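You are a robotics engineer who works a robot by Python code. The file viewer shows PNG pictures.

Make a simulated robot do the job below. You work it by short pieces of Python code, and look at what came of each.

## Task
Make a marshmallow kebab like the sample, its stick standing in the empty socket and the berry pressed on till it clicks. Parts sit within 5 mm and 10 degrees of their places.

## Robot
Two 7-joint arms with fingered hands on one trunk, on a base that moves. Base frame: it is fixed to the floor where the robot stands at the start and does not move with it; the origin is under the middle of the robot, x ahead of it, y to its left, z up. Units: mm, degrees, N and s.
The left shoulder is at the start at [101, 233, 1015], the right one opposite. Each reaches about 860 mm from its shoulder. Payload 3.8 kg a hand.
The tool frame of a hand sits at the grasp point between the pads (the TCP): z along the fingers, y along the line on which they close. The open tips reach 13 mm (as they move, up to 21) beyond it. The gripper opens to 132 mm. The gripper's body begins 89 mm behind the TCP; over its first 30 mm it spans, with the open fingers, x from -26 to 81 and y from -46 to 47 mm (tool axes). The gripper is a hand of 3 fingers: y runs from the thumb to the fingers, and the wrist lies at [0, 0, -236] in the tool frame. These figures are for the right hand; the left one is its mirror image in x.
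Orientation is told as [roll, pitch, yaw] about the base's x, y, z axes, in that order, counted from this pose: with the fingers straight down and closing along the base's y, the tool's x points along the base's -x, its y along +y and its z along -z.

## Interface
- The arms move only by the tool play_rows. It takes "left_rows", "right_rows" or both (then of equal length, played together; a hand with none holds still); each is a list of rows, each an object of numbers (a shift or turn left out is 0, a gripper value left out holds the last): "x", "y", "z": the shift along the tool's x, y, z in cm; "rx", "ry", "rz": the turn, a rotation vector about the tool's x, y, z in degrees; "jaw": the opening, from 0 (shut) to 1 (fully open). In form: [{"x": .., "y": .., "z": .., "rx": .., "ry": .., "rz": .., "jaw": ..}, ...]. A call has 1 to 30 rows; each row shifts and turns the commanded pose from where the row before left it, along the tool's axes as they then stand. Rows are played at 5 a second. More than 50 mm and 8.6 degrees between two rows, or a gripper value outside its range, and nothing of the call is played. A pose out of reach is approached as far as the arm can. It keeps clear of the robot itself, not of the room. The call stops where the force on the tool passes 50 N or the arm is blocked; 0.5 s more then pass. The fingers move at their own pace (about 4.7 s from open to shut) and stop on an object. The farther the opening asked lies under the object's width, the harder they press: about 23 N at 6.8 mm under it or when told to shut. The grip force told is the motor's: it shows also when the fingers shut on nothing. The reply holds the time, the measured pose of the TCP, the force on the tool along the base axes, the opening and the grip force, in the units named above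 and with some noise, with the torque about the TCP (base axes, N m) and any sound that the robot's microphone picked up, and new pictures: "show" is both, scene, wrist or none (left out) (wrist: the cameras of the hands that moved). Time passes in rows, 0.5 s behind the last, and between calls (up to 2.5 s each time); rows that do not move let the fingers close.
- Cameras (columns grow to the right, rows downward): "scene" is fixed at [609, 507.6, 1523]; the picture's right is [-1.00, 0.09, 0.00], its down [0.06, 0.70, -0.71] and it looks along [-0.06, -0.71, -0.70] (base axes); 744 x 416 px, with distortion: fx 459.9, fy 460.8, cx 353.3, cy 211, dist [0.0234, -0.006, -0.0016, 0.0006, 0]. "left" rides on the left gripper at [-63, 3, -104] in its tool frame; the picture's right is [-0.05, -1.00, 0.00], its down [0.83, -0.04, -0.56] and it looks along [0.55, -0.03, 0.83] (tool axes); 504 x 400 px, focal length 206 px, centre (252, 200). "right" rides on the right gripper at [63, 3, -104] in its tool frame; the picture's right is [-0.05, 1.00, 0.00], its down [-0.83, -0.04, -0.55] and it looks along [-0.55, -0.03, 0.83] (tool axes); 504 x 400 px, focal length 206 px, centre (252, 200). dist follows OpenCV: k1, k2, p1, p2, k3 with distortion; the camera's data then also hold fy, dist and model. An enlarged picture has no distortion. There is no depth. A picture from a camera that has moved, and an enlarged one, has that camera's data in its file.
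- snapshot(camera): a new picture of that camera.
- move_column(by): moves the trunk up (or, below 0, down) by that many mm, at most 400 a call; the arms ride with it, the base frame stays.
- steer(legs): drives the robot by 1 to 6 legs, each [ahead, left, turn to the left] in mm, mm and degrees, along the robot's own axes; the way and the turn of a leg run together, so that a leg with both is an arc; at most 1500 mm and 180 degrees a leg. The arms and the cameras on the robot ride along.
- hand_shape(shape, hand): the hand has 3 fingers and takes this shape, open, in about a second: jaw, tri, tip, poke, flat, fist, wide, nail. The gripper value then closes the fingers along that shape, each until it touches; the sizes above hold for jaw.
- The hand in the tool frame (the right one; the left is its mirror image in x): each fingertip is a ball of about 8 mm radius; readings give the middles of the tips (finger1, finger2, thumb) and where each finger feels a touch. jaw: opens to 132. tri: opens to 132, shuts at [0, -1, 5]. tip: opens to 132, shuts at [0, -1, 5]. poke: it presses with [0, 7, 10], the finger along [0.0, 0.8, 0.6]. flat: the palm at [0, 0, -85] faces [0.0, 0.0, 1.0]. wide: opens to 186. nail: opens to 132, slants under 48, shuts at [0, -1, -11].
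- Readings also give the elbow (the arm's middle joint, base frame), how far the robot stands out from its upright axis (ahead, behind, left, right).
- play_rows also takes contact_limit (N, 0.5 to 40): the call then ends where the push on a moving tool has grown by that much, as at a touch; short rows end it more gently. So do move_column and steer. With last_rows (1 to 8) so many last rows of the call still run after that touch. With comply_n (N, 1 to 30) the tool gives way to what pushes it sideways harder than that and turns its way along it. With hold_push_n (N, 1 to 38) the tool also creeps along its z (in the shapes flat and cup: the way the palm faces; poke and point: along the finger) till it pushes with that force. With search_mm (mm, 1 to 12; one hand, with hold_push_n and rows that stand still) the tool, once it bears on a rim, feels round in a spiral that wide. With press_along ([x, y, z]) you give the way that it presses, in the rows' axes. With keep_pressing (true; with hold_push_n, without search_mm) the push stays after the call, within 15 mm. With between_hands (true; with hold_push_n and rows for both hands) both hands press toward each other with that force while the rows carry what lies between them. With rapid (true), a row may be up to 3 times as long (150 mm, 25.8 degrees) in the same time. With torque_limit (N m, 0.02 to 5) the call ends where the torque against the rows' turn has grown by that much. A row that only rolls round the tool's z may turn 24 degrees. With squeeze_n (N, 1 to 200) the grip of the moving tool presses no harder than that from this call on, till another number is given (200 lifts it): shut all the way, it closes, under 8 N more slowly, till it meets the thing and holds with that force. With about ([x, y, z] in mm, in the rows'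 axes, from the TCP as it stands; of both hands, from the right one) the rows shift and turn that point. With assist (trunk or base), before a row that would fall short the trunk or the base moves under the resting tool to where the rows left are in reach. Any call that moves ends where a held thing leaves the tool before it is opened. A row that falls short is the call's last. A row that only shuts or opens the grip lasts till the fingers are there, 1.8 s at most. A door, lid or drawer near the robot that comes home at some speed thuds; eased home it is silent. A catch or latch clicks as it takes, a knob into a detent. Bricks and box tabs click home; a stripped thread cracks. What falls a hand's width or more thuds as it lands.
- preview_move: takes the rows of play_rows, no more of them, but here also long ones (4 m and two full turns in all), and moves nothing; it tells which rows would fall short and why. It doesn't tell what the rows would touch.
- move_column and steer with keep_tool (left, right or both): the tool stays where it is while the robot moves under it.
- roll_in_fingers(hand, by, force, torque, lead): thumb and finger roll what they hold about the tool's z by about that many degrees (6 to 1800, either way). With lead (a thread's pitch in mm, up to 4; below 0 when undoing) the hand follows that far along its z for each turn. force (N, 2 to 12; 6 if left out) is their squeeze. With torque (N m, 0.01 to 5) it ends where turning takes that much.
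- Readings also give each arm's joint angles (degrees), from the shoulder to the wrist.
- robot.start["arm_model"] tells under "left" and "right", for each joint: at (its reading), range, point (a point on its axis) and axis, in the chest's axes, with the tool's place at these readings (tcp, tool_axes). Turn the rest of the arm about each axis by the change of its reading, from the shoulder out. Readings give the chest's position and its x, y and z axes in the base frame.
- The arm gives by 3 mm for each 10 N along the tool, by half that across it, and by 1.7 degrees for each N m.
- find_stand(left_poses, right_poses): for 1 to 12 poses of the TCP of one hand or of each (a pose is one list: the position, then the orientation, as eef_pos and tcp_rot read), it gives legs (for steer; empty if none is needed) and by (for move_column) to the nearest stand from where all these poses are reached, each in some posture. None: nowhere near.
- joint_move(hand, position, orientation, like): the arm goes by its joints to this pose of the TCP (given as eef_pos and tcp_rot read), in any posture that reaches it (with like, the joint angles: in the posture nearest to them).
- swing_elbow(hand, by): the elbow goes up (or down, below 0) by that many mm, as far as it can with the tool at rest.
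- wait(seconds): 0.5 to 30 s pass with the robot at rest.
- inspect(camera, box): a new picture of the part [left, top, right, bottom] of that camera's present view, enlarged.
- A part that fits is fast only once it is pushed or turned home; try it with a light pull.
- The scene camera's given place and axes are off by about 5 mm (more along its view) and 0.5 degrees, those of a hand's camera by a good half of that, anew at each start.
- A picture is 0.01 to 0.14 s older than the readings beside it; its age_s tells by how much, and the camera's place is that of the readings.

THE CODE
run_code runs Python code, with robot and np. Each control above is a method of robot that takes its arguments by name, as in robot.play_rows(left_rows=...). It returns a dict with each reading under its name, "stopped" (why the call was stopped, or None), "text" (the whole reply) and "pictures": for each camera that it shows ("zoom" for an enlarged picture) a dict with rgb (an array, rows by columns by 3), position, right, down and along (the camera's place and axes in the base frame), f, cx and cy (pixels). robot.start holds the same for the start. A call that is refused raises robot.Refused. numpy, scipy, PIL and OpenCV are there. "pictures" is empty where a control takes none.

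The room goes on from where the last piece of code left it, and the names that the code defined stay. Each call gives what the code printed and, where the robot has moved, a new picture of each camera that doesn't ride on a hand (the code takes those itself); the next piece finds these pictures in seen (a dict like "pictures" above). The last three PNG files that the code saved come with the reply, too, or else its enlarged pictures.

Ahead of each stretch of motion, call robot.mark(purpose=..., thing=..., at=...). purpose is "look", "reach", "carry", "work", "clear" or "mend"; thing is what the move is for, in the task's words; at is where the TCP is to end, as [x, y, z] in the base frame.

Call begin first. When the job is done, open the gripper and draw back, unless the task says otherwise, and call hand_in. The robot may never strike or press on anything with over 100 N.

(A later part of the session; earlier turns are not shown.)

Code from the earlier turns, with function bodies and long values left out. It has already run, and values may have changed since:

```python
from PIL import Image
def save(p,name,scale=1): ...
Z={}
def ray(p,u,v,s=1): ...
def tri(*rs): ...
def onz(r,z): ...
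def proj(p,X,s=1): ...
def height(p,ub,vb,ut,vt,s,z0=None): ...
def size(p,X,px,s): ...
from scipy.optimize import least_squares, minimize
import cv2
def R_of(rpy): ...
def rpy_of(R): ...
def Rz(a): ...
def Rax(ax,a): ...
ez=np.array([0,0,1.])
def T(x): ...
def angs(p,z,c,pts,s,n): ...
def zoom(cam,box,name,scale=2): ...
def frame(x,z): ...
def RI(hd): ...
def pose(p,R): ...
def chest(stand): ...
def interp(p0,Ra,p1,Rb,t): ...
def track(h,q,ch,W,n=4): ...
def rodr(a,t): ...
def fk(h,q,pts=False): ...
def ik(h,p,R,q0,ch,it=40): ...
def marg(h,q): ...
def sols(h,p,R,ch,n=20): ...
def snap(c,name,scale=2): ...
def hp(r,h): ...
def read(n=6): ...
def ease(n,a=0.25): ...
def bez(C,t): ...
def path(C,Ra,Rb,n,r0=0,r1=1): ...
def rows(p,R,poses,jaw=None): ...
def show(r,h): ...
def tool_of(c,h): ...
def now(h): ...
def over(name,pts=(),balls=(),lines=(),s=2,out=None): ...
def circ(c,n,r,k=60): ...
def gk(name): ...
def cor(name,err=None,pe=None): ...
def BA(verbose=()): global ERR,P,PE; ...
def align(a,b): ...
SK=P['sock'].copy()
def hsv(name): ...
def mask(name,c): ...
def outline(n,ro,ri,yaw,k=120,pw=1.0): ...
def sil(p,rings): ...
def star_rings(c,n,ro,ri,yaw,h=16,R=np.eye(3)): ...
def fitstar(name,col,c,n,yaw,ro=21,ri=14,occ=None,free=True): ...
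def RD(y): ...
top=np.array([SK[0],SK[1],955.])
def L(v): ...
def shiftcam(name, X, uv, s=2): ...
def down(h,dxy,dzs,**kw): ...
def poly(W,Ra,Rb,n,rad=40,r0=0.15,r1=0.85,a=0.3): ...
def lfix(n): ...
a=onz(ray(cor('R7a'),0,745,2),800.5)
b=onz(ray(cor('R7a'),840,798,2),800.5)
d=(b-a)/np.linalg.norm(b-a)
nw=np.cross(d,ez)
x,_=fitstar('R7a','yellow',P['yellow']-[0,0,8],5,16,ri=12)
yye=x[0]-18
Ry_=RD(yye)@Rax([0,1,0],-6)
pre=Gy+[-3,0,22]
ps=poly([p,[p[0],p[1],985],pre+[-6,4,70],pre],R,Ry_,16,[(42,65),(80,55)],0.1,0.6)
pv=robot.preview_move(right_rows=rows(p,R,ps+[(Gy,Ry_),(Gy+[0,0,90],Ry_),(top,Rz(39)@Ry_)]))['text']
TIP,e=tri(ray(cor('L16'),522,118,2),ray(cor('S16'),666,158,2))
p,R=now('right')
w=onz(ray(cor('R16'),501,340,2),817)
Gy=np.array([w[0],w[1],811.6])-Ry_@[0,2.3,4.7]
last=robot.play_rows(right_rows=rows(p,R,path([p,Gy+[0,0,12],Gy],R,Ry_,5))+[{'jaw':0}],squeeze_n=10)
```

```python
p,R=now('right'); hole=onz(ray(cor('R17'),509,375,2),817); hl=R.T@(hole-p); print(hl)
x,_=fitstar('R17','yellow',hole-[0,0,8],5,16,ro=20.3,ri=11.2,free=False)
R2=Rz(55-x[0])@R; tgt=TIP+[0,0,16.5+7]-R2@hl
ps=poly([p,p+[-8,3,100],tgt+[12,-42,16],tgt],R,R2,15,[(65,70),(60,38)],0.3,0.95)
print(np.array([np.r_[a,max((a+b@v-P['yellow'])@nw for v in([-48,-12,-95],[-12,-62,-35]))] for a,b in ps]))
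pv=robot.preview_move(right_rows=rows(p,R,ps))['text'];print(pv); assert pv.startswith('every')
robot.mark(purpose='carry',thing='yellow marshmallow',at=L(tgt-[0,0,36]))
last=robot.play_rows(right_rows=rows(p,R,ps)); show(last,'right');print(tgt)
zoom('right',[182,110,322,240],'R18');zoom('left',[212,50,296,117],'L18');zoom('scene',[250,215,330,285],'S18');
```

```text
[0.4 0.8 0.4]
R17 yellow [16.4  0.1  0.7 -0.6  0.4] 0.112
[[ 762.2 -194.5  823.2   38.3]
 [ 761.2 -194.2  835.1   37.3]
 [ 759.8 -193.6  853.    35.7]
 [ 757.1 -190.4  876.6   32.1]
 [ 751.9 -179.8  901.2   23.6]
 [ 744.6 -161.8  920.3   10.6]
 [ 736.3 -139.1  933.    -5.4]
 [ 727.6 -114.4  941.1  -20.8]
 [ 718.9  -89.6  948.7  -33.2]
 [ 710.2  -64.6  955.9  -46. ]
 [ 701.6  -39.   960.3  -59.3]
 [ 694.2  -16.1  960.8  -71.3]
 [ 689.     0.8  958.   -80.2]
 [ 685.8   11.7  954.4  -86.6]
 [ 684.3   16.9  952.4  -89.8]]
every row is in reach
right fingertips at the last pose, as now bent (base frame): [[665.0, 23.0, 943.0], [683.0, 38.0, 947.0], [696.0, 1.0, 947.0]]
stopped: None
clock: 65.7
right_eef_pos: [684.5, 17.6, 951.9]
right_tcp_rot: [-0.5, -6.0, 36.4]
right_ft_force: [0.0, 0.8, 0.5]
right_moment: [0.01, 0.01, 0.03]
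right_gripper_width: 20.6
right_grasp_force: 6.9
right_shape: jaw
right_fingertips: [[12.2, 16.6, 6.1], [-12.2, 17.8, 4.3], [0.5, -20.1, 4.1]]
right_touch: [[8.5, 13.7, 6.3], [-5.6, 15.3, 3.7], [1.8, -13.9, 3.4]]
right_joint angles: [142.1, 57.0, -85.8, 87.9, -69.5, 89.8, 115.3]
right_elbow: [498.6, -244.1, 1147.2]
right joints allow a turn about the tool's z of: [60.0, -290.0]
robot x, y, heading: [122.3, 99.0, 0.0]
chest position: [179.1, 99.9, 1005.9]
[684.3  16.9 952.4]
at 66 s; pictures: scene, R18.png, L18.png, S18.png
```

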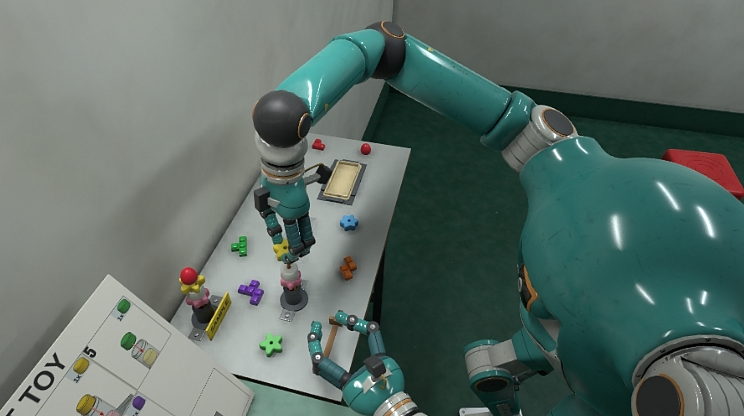

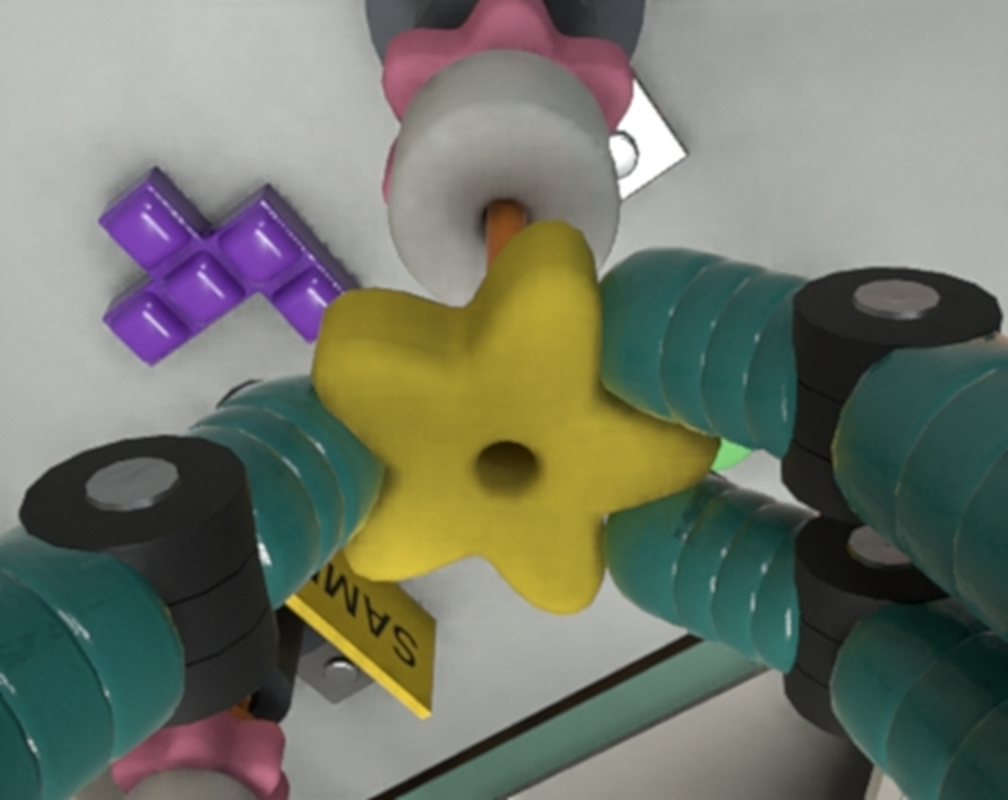

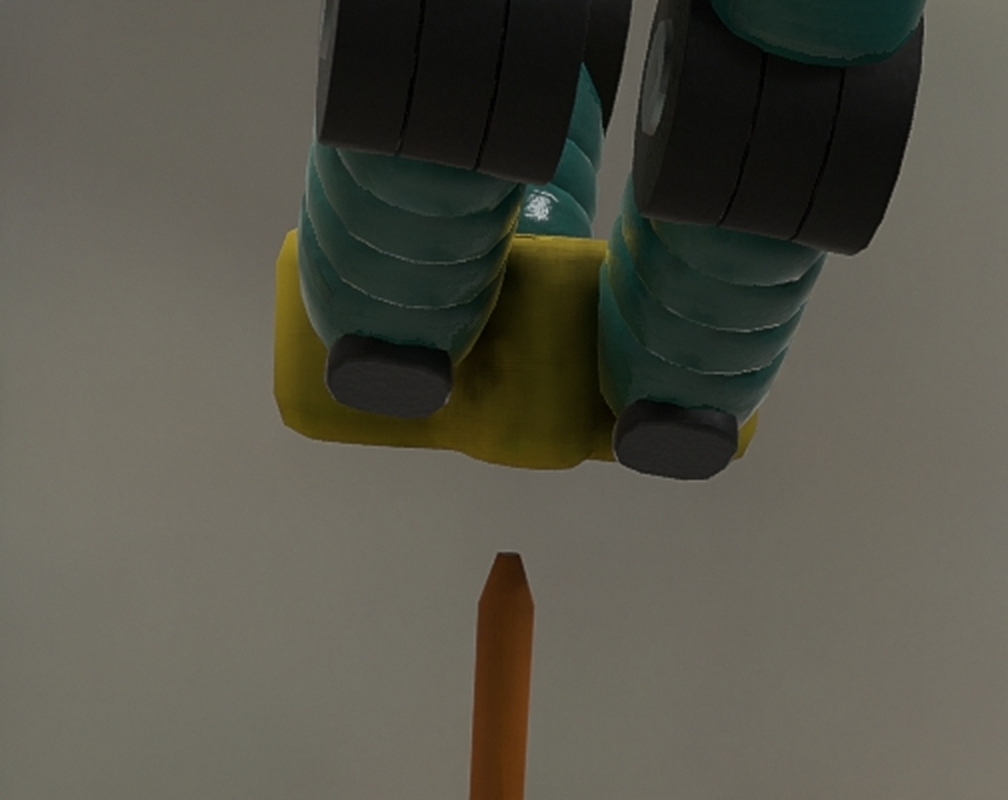

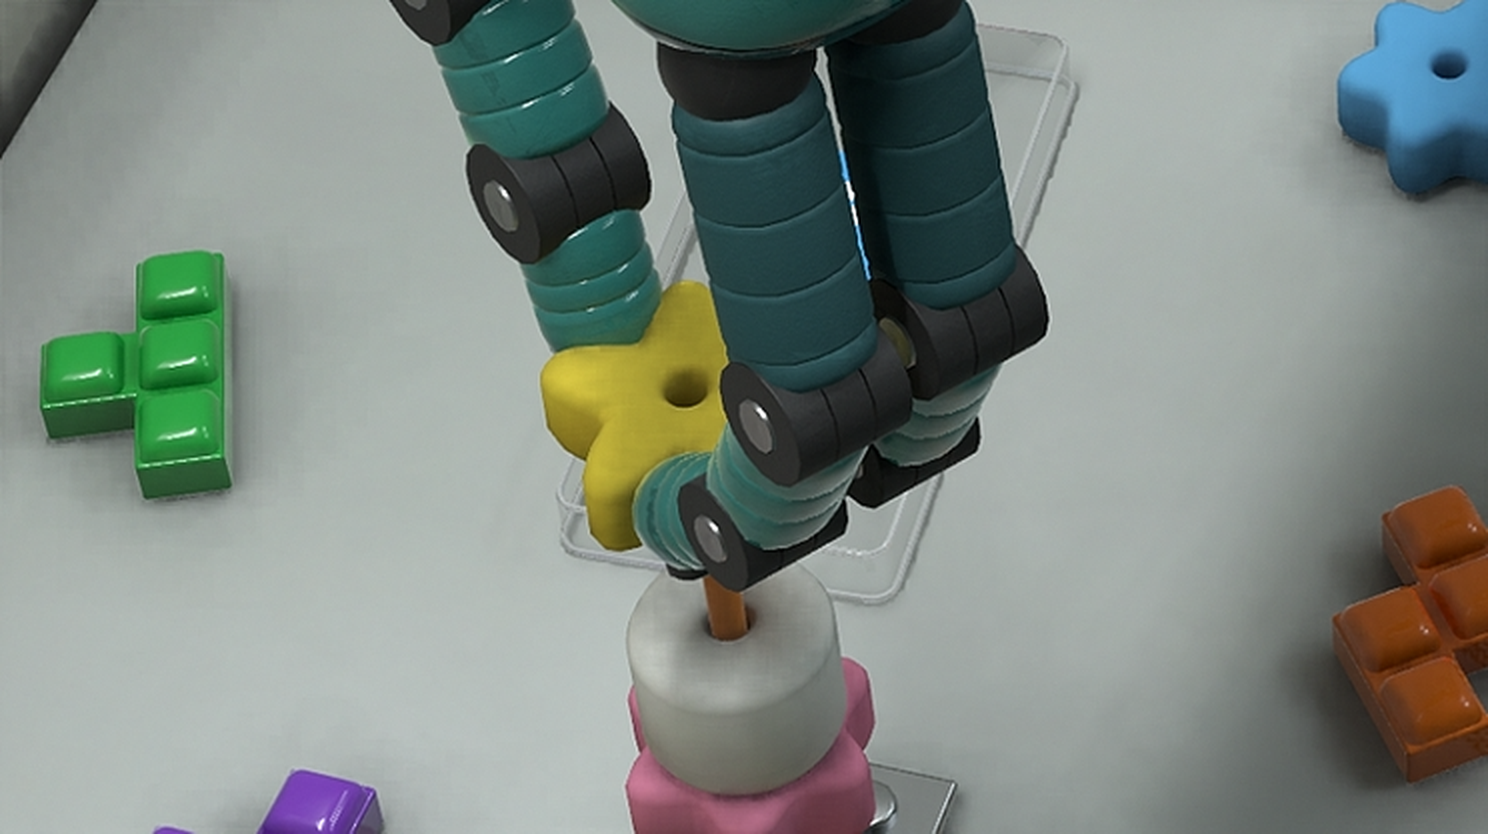

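```python
lfix('L18'); shiftcam('R18',P['tabC'],(686,154))
ht,e=tri(ray(cor('R18'),507,468,2),ray(cor('S18'),685,386,2),ray(cor('L18'),522,236,2));print(ht-TIP,e)
d=TIP-ht; assert np.linalg.norm(d[:2])<2.5 and max(e)<0.8
last=down('right',d[:2],[2.5,6,9,12,16,21,26,30,33,35,36.3,37.3],contact_limit=4); show(last,'right')
zoom('left',[202,80,302,190],'L19');zoom('left',[95,65,180,165],'L19s');zoom('scene',[345,135,405,190],'be2')
```

```text
pin R18 [ 0.4 -0.1]
[ 0.2 -0.1 22.9] [0.5, 0.3, 0.3]
stopped: None
clock: 68.4
right_eef_pos: [684.0, 15.9, 914.7]
right_tcp_rot: [-0.4, -6.1, 36.9]
right_ft_force: [-0.1, -0.2, 1.7]
right_moment: [0.0, 0.03, 0.0]
right_gripper_width: 20.6
right_grasp_force: 6.9
right_shape: jaw
right_fingertips: [[11.9, 16.3, 6.3], [-12.2, 17.8, 4.3], [0.5, -20.1, 4.1]]
right_touch: [[8.0, 12.0, 6.2], [-5.4, 15.6, 3.6], [1.3, -14.0, 4.5]]
right_joint angles: [139.8, 57.5, -88.2, 91.3, -71.3, 85.0, 116.2]
right_elbow: [503.6, -249.4, 1135.3]
right joints allow a turn about the tool's z of: [60.0, -290.0]
robot x, y, heading: [122.3, 99.0, 0.0]
chest position: [179.1, 99.9, 1005.5]
at 68 s; pictures: scene, L19.png, L19s.png, be2.png
```

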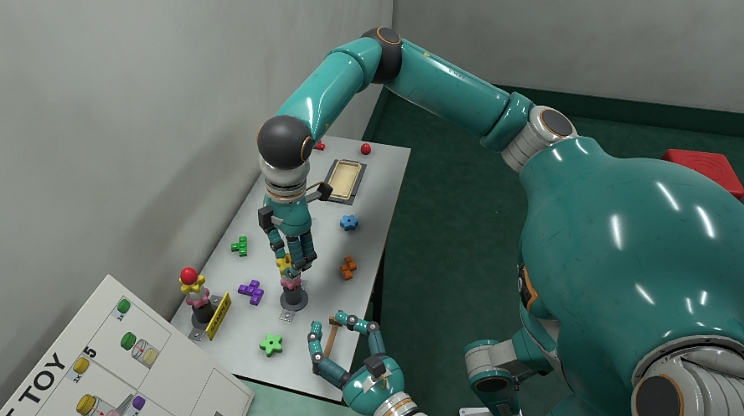

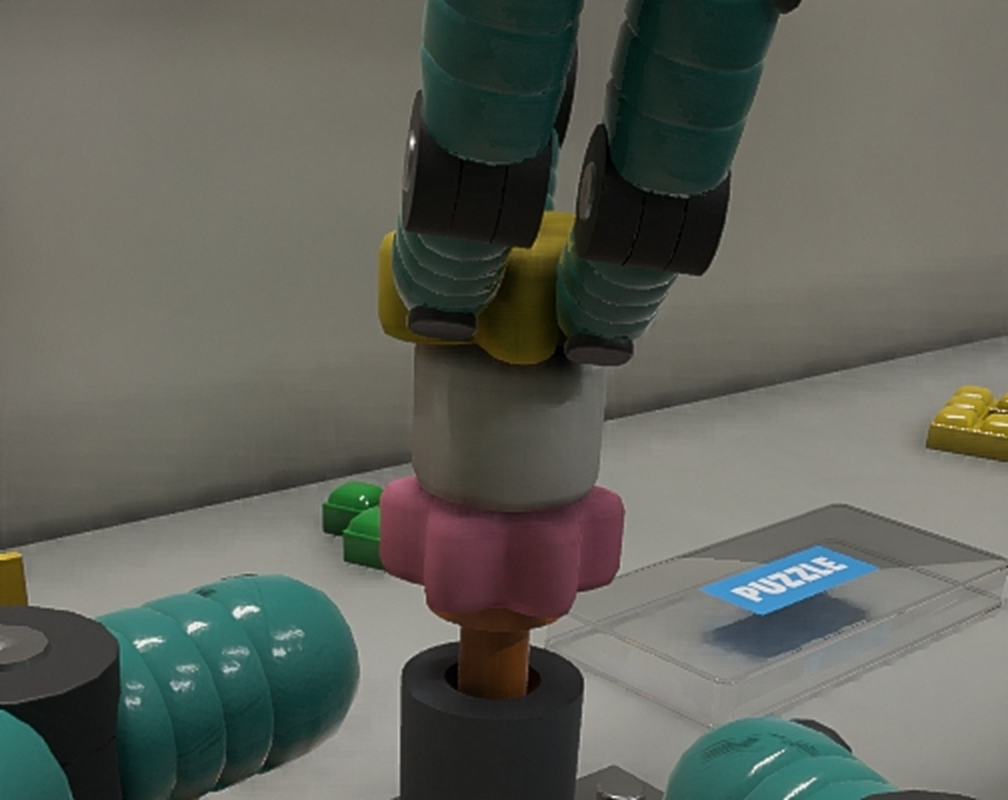

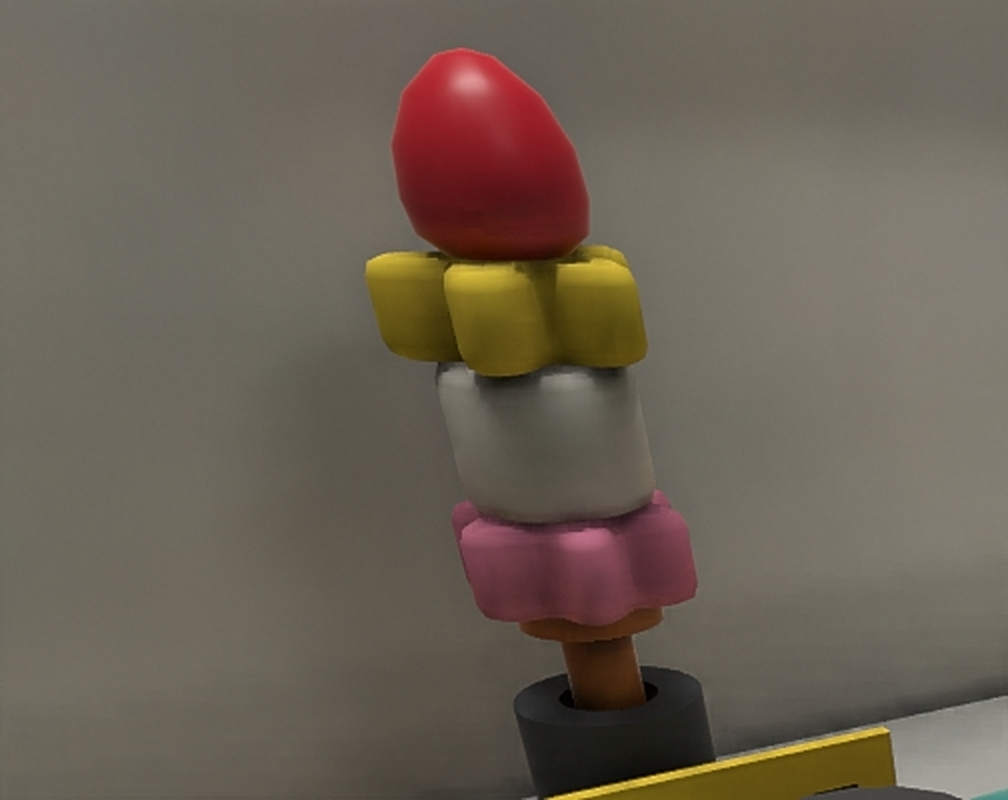

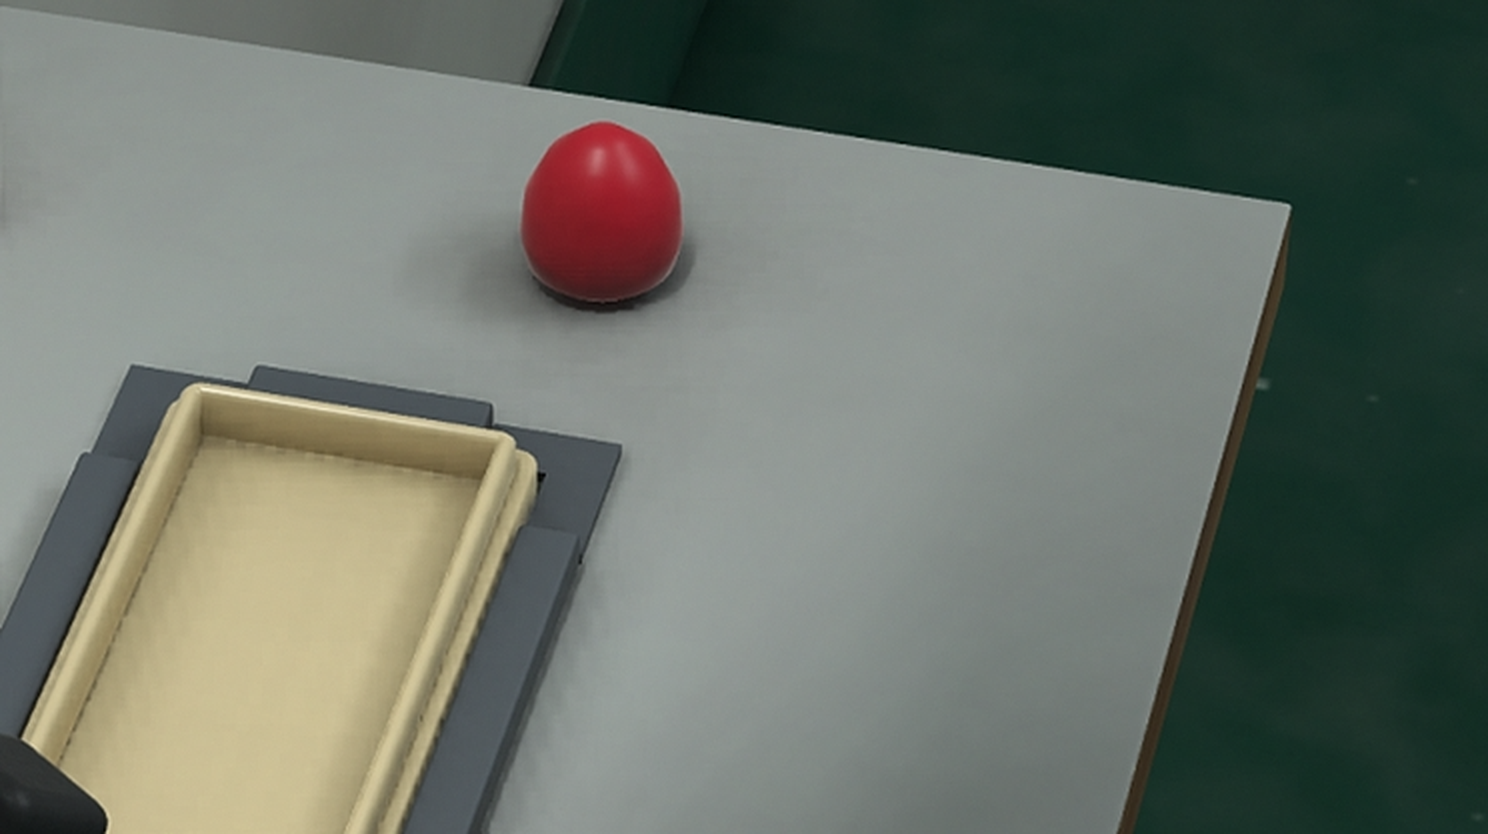

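```python
lfix('L19s'); c=cor('L19s'); m=mask('L19s','red')&(np.arange(400)[:,None]<132)
cs=max(cv2.findContours(m.astype(np.uint8),cv2.RETR_EXTERNAL,cv2.CHAIN_APPROX_NONE)[0],key=len)[:,0,:]
SA=np.array([*P['sberry'][:2],0]); n=SA-c['position'];n[2]=0;n/=np.linalg.norm(n);sd=np.cross(n,ez)
pts=[]
for u,v in cs:
    o,d=ray(c,u,v); X=o+d*((SA-o)@n)/(d@n); pts.append(((X-SA)@sd,X[2]))
pts=np.array(pts);print(pts[:,1].min(),pts[:,1].max())
for z in np.arange(915,947,1.5):
    k=np.abs(pts[:,1]-z)<0.4
    if k.any(): print(z,round(np.ptp(pts[k,0])/2,1),round((pts[k,0].max()+pts[k,0].min())/2,1))
for nm,uv in dict(socktop=(608,696),ytop=(498,257),colbot=(592,626)).items(): print(nm,tri((SA,ez),ray(c,*uv,2)))
lfix('L19')
for nm,uv in dict(socktop=(492,676),colbot=(495,607)).items(): print(nm,tri((SK,ez),ray(cor('L19'),*uv,2)))
```

```text
left pose differs ('left', np.float64(570.4), np.float64(223.4), np.float64(949.4))
914.8667718154454 942.6756804188021
915.0 2.0 3.2
916.5 8.3 0.2
918.0 11.6 0.2
919.5 11.8 0.2
921.0 12.3 0.3
922.5 12.7 0.3
924.0 12.7 0.2
925.5 12.5 0.2
927.0 12.5 0.3
928.5 12.4 0.3
930.0 12.3 0.3
931.5 11.8 0.1
933.0 11.0 0.3
934.5 10.3 0.3
936.0 9.6 0.2
937.5 8.7 0.2
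939.0 7.0 0.3
940.5 5.6 0.2
942.0 3.9 0.3
socktop (array([840.7,  41.8, 841.5]), [0.1, 0.1])
ytop (array([841.1,  42.3, 914.5]), [0.7, 0.7])
colbot (array([840.7,  41.8, 854.6]), [0.1, 0.1])
left pose differs ('left', np.float64(570.4), np.float64(223.4), np.float64(949.4))
socktop (array([683.7,  17.9, 841.4]), [0.3, 0.3])
colbot (array([683.8,  17.9, 854.2]), [0.3, 0.3])
at 68 s; pictures: none, as the robot has not moved
```

```python
Rb=RD(37); Gb=np.array([*P['berry'][:2],817.4])-Rb@[0,1.8,0]; pre=Gb+[0,0,28]
p,R=now('right')
ps=poly([p,[p[0],p[1],975],pre+[0,0,50],pre],R,Rb,20,[(32,70),(100,45)])
pv=robot.preview_move(right_rows=rows(p,R,ps+[(Gb,Rb),(Gb+[0,0,90],Rb),(top,Rb)]))['text'];print(pv); assert pv.startswith('every')
print(np.array([a for a,b in ps[:6]]))
robot.mark(purpose='clear',thing='yellow marshmallow',at=L(p))
last=robot.play_rows(right_rows=[{'jaw':0.29}])
robot.mark(purpose='reach',thing='berry',at=L(Gb))
last=robot.play_rows(right_rows=rows(p,R,ps)); show(last,'right');print(pre)
zoom('right',[182,110,322,230],'R20');zoom('left',[202,80,302,190],'L20');zoom('scene',[255,245,330,305],'S20');
```

```text
every row is in reach
right fingertips at the last pose, as now bent (base frame): [[665.0, 24.0, 947.0], [683.0, 40.0, 948.0], [696.0, 2.0, 949.0]]
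[[683.7  15.9 921.8]
 [683.7  15.9 934.1]
 [683.   14.2 952.2]
 [675.5  -3.6 964.9]
 [663.9 -31.2 965.5]
 [650.4 -63.4 960.1]]
stopped: None
clock: 74.2
right_eef_pos: [504.7, -405.5, 844.2]
right_tcp_rot: [0.0, 0.3, 36.9]
right_ft_force: [-0.6, -0.7, 0.3]
right_moment: [0.0, -0.02, -0.01]
right_gripper_width: 37.9
right_grasp_force: 0.0
right_shape: jaw
right_fingertips: [[12.2, 26.7, 4.7], [-11.7, 28.0, 4.9], [-0.9, -27.9, 4.0]]
right_joint angles: [130.5, 124.9, -97.7, 112.3, -78.0, 89.0, 67.1]
right_elbow: [210.6, -451.8, 1079.9]
right joints allow a turn about the tool's z of: [100.0, -240.0]
robot x, y, heading: [122.3, 99.0, 0.0]
chest position: [179.1, 99.9, 1006.1]
[ 505.9 -407.7  845.4]
at 74 s; pictures: scene, R20.png, L20.png, S20.png
```

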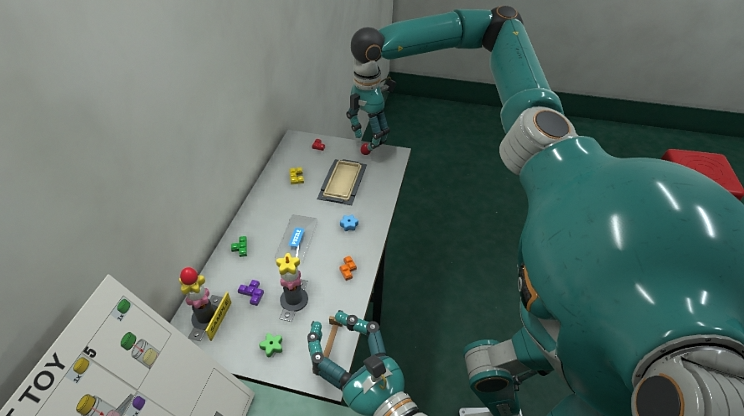

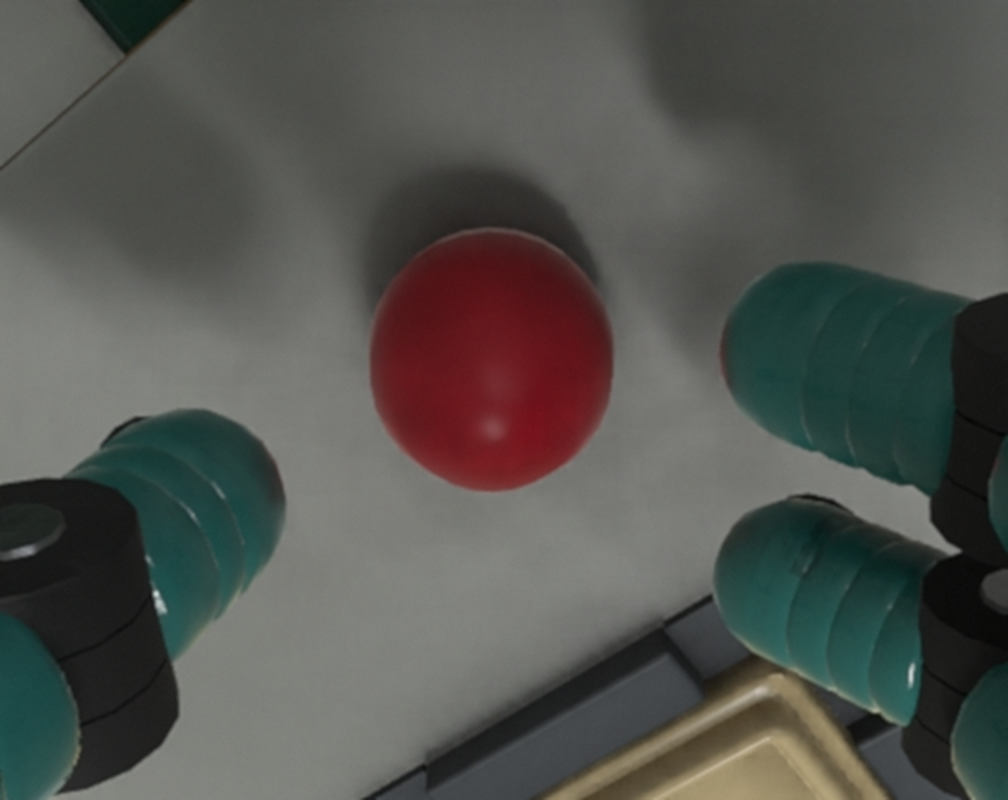

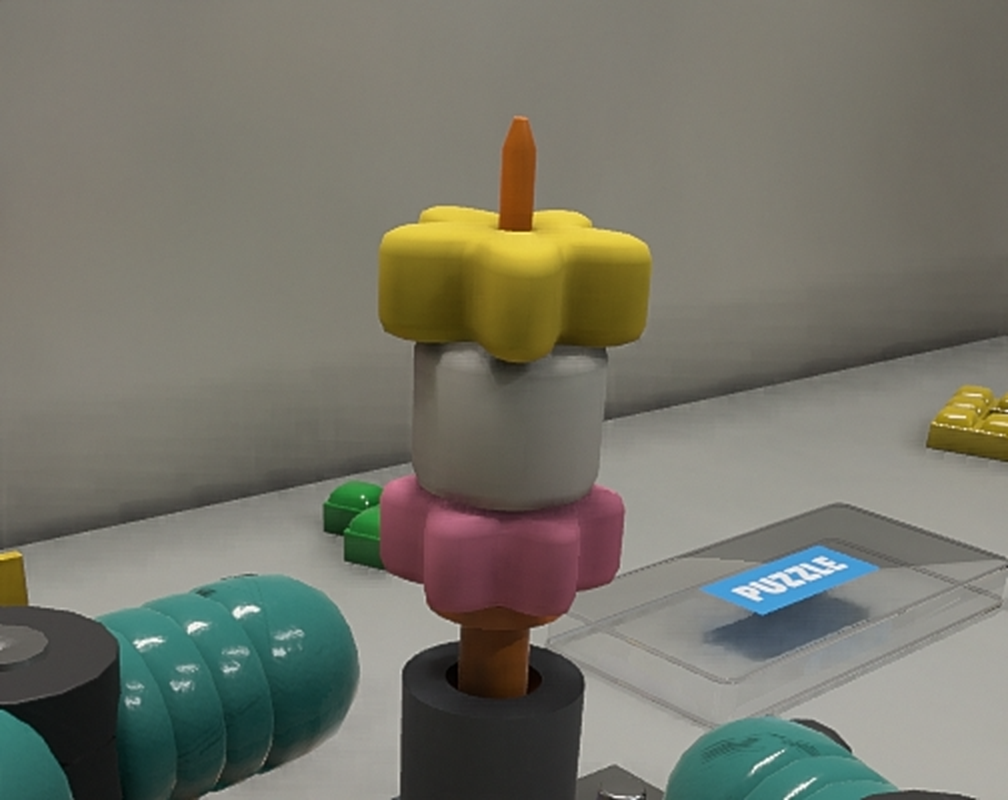

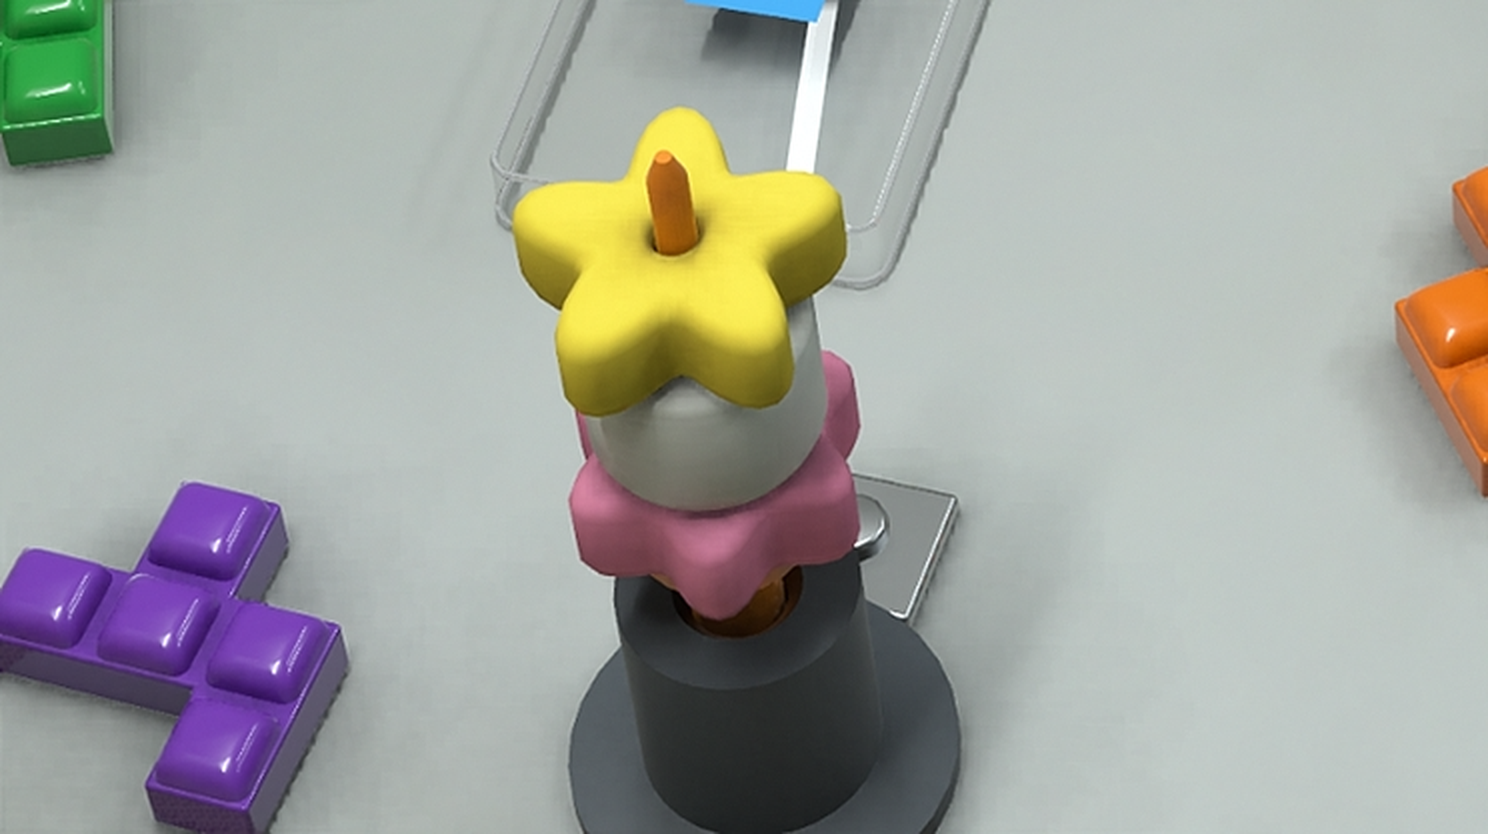

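```python
lfix('L20'); TIP,e=tri(ray(cor('L20'),520,117,2),ray(cor('S20'),664,157,2));print(TIP,e)
BH=[0,1,2.5,5.5,8,11.5,14.5,17.5,20.5,22,25,26.5,27.3];BR=[7.5,9.3,11.3,12.4,12.8,12.7,12.4,11.1,9.7,8.7,5.7,3.9,1]
def berry_rings(b,a=ez): return [circ(np.array(b)+a*h,a,np.interp(h,BH,BR)) for h in np.linspace(0,27.3,70)]
def nm_(f,x0,st_,n=300):
    x0=np.array(x0,float); return minimize(f,x0,method='Nelder-Mead',options=dict(initial_simplex=np.vstack([x0,x0+np.diag(st_)]),maxfev=n))
c=cor('R20');m=mask('R20','red')
s=nm_(lambda x:(sil(c,berry_rings([x[0],x[1],800.7]))^m).sum()/m.sum(),P['berry'][:2],[2,2],100);print(s.x,s.fun)
assert np.linalg.norm(s.x-P['berry'][:2])<4
p,R=now('right'); Gb=np.array([*s.x,817.4])-Rb@[0,1.8,0]
last=robot.play_rows(right_rows=rows(p,R,path([p,Gb+[0,0,22],Gb+[0,0,14],Gb],R,Rb,5))+[{'jaw':0}],squeeze_n=22); show(last,'right');print(Gb)
zoom('right',[182,130,322,250],'R21');zoom('scene',[335,120,405,175],'S21');
```

```text
[683.8  17.3 928.5] [0.2, 0.2]
[ 506.3 -406.7] 0.10328419481246501
stopped: None
clock: 76.9
right_eef_pos: [507.7, -409.1, 818.5]
right_tcp_rot: [-0.4, -0.1, 36.9]
right_ft_force: [0.1, -0.9, 0.8]
right_moment: [0.01, 0.02, -0.02]
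right_gripper_width: 18.6
right_grasp_force: 15.4
right_shape: jaw
right_fingertips: [[12.2, 16.8, 5.1], [-11.0, 17.2, 5.4], [0.3, -16.5, 3.4]]
right_touch: [[7.8, 12.8, 4.9], [-7.9, 13.8, 4.6], [-0.2, -10.9, 4.6]]
right_joint angles: [127.8, 124.5, -100.5, 112.7, -79.5, 83.1, 66.7]
right_elbow: [210.8, -447.6, 1085.0]
right joints allow a turn about the tool's z of: [100.0, -240.0]
robot x, y, heading: [122.3, 99.0, 0.0]
chest position: [179.1, 99.9, 1006.1]
[ 507.4 -408.1  817.4]
at 77 s; pictures: scene, R21.png, S21.png
```

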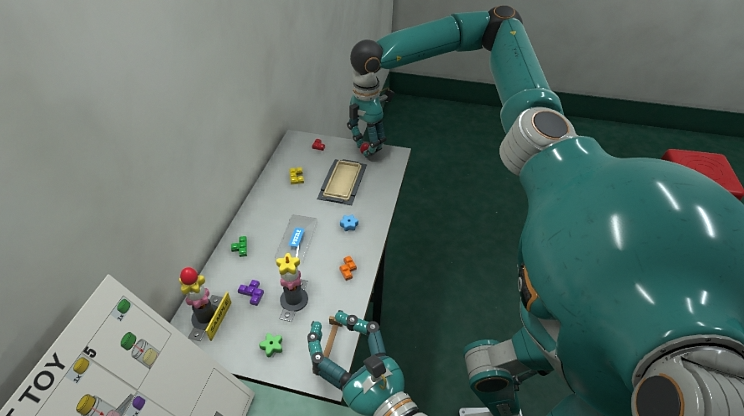

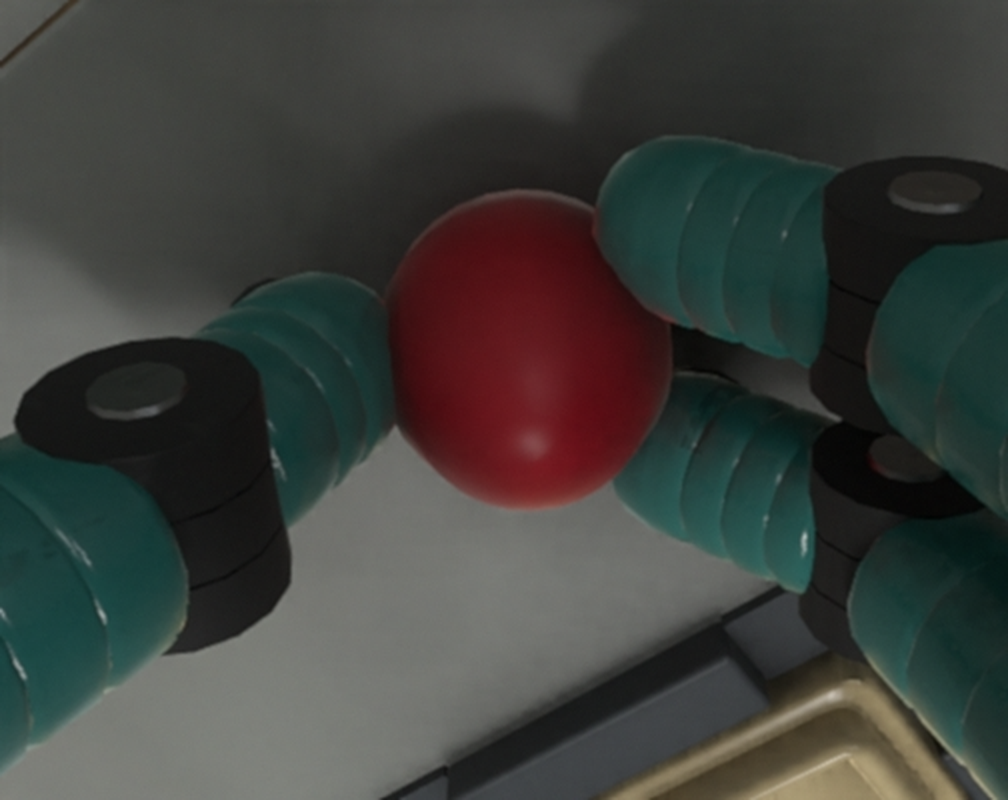

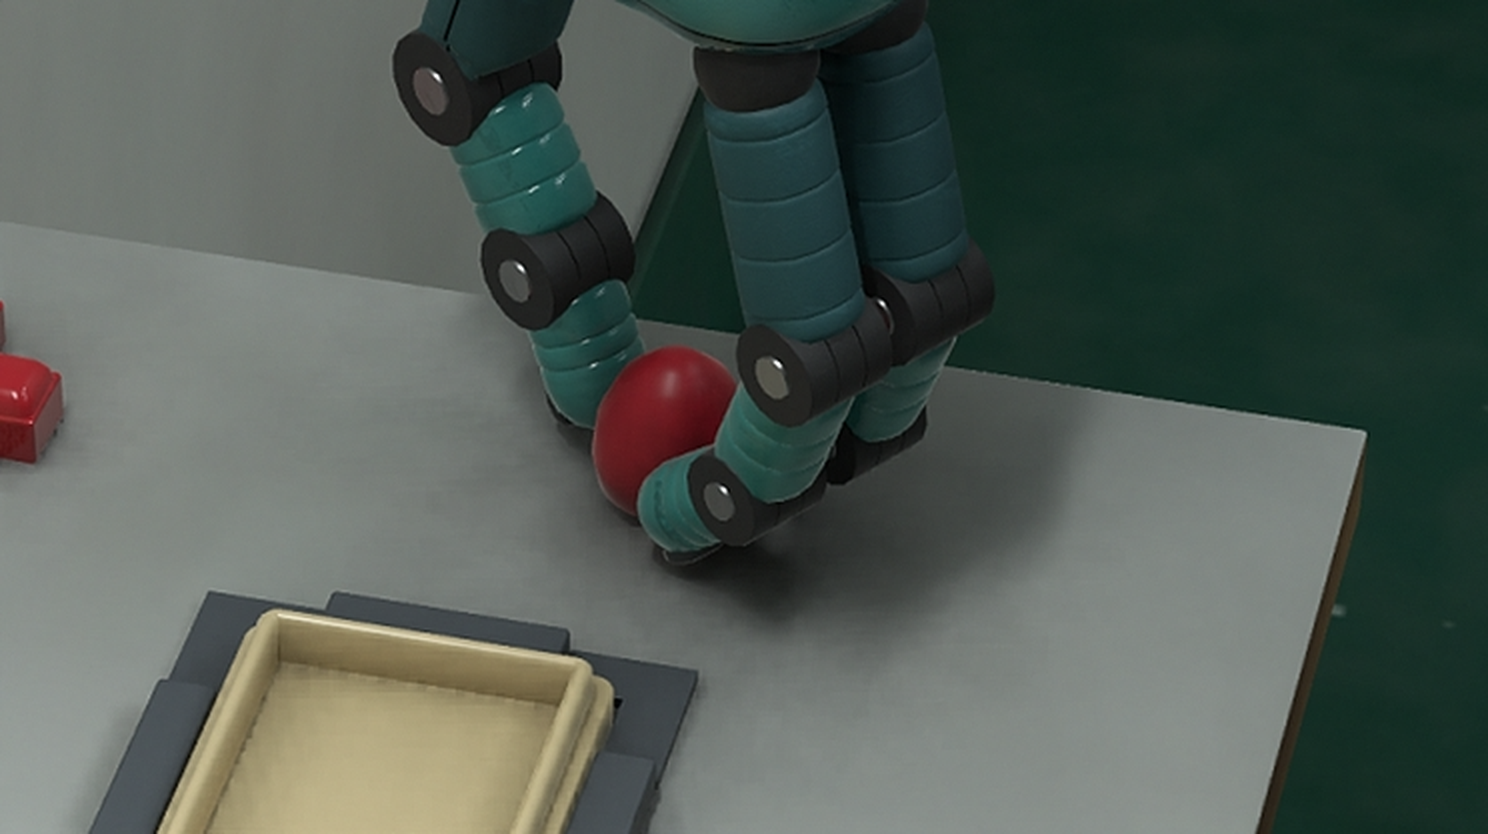

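```python
def rmask(name):
    im=cv2.GaussianBlur(Z[name]['rgb'],(3,3),0).astype(float); r,g,b=np.moveaxis(im,-1,0)
    return (r>1.45*g+4)&(r>1.3*b)&(g<b+0.25*r)
def edgepts(name,b,tol=22):
    c=cor(name); m=rmask(name); ctr=np.array(b)+[0,0,13]; d=ctr-c['position']
    m&=sil(c,[circ(ctr,d/np.linalg.norm(d),tol)]); m=cv2.morphologyEx(m.astype(np.uint8),cv2.MORPH_OPEN,np.ones((3,3),np.uint8))
    cs=np.vstack([k[:,0,:] for k in cv2.findContours(m,cv2.RETR_EXTERNAL,cv2.CHAIN_APPROX_NONE)[0] if len(k)>40])
    H,S,V=np.moveaxis(hsv(name),-1,0); fing=((H>70)&(H<105)&(S>70))
    fing=cv2.dilate(cv2.morphologyEx(fing.astype(np.uint8),cv2.MORPH_OPEN,np.ones((3,3),np.uint8)),np.ones((17,17),np.uint8))>0
    return cs[~fing[cs[:,1],cs[:,0]]].astype(float)
def axis_(x): a=np.array([np.tan(np.radians(x[3])),np.tan(np.radians(x[4])),1]); return a/np.linalg.norm(a)
def hull(c,x): return cv2.convexHull(proj(c,np.vstack([circ(np.array(x[:3])+axis_(x)*h,axis_(x),r) for h,r in zip(BH,BR)])).astype(np.float32))
def fitberry(E,b0,fix=None):
    C={n:cor(n) for n in E}
    def res(y):
        x=np.r_[np.array(b0)+y[:3],y[3:5]]; r=[]
        for i,(n,e) in enumerate(E.items()):
            h=hull(C[n],x); k=((x[:3]-C[n]['position'])@C[n]['along'])/C[n]['f']
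            r+=[cv2.pointPolygonTest(h,(float(u),float(v)),True)*k-y[5+i] for u,v in e[::2]]+[y[5+i]*2]
        return np.array(r)
    def jac(y): return np.stack([(res(y+d)-res(y-d))/0.2 for d in np.eye(len(y))*0.1],1)
    s=least_squares(res,np.zeros(5+len(E)),jac=jac,loss='cauchy',f_scale=0.25); x=np.r_[np.array(b0)+s.x[:3],s.x[3:5]]
    print('berry',x,s.x[5:].round(2).tolist(),np.median(np.abs(s.fun)).round(2))
    for n,e in E.items():
        im=cv2.resize(Z[n]['rgb'],None,fx=2,fy=2,interpolation=cv2.INTER_CUBIC); cv2.polylines(im,[np.round((hull(C[n],x)*2+.5)*16).astype(np.int32)],True,(255,255,255),1,cv2.LINE_AA,4)
        for u,v in e[::3]: cv2.circle(im,(int(2*u),int(2*v)),1,(0,80,255),-1)
        Image.fromarray(im).save(n+'_o.png')
    return x
b0=[506.3,-406.7,800.7]
x0=fitberry({n:edgepts(n,b0) for n in['R20','be2']},b0)
xb=fitberry({n:edgepts(n,b0) for n in['R21','S21']},b0)
```

```text
berry [ 505.4 -408.1  801.4    0.8    5.5] [-0.02, -0.33] 0.16
berry [ 506.1 -408.9  802.6    0.2    8.1] [0.04, -0.01] 0.08
at 77 s; pictures: be2_o.png, R21_o.png, S21_o.png
```

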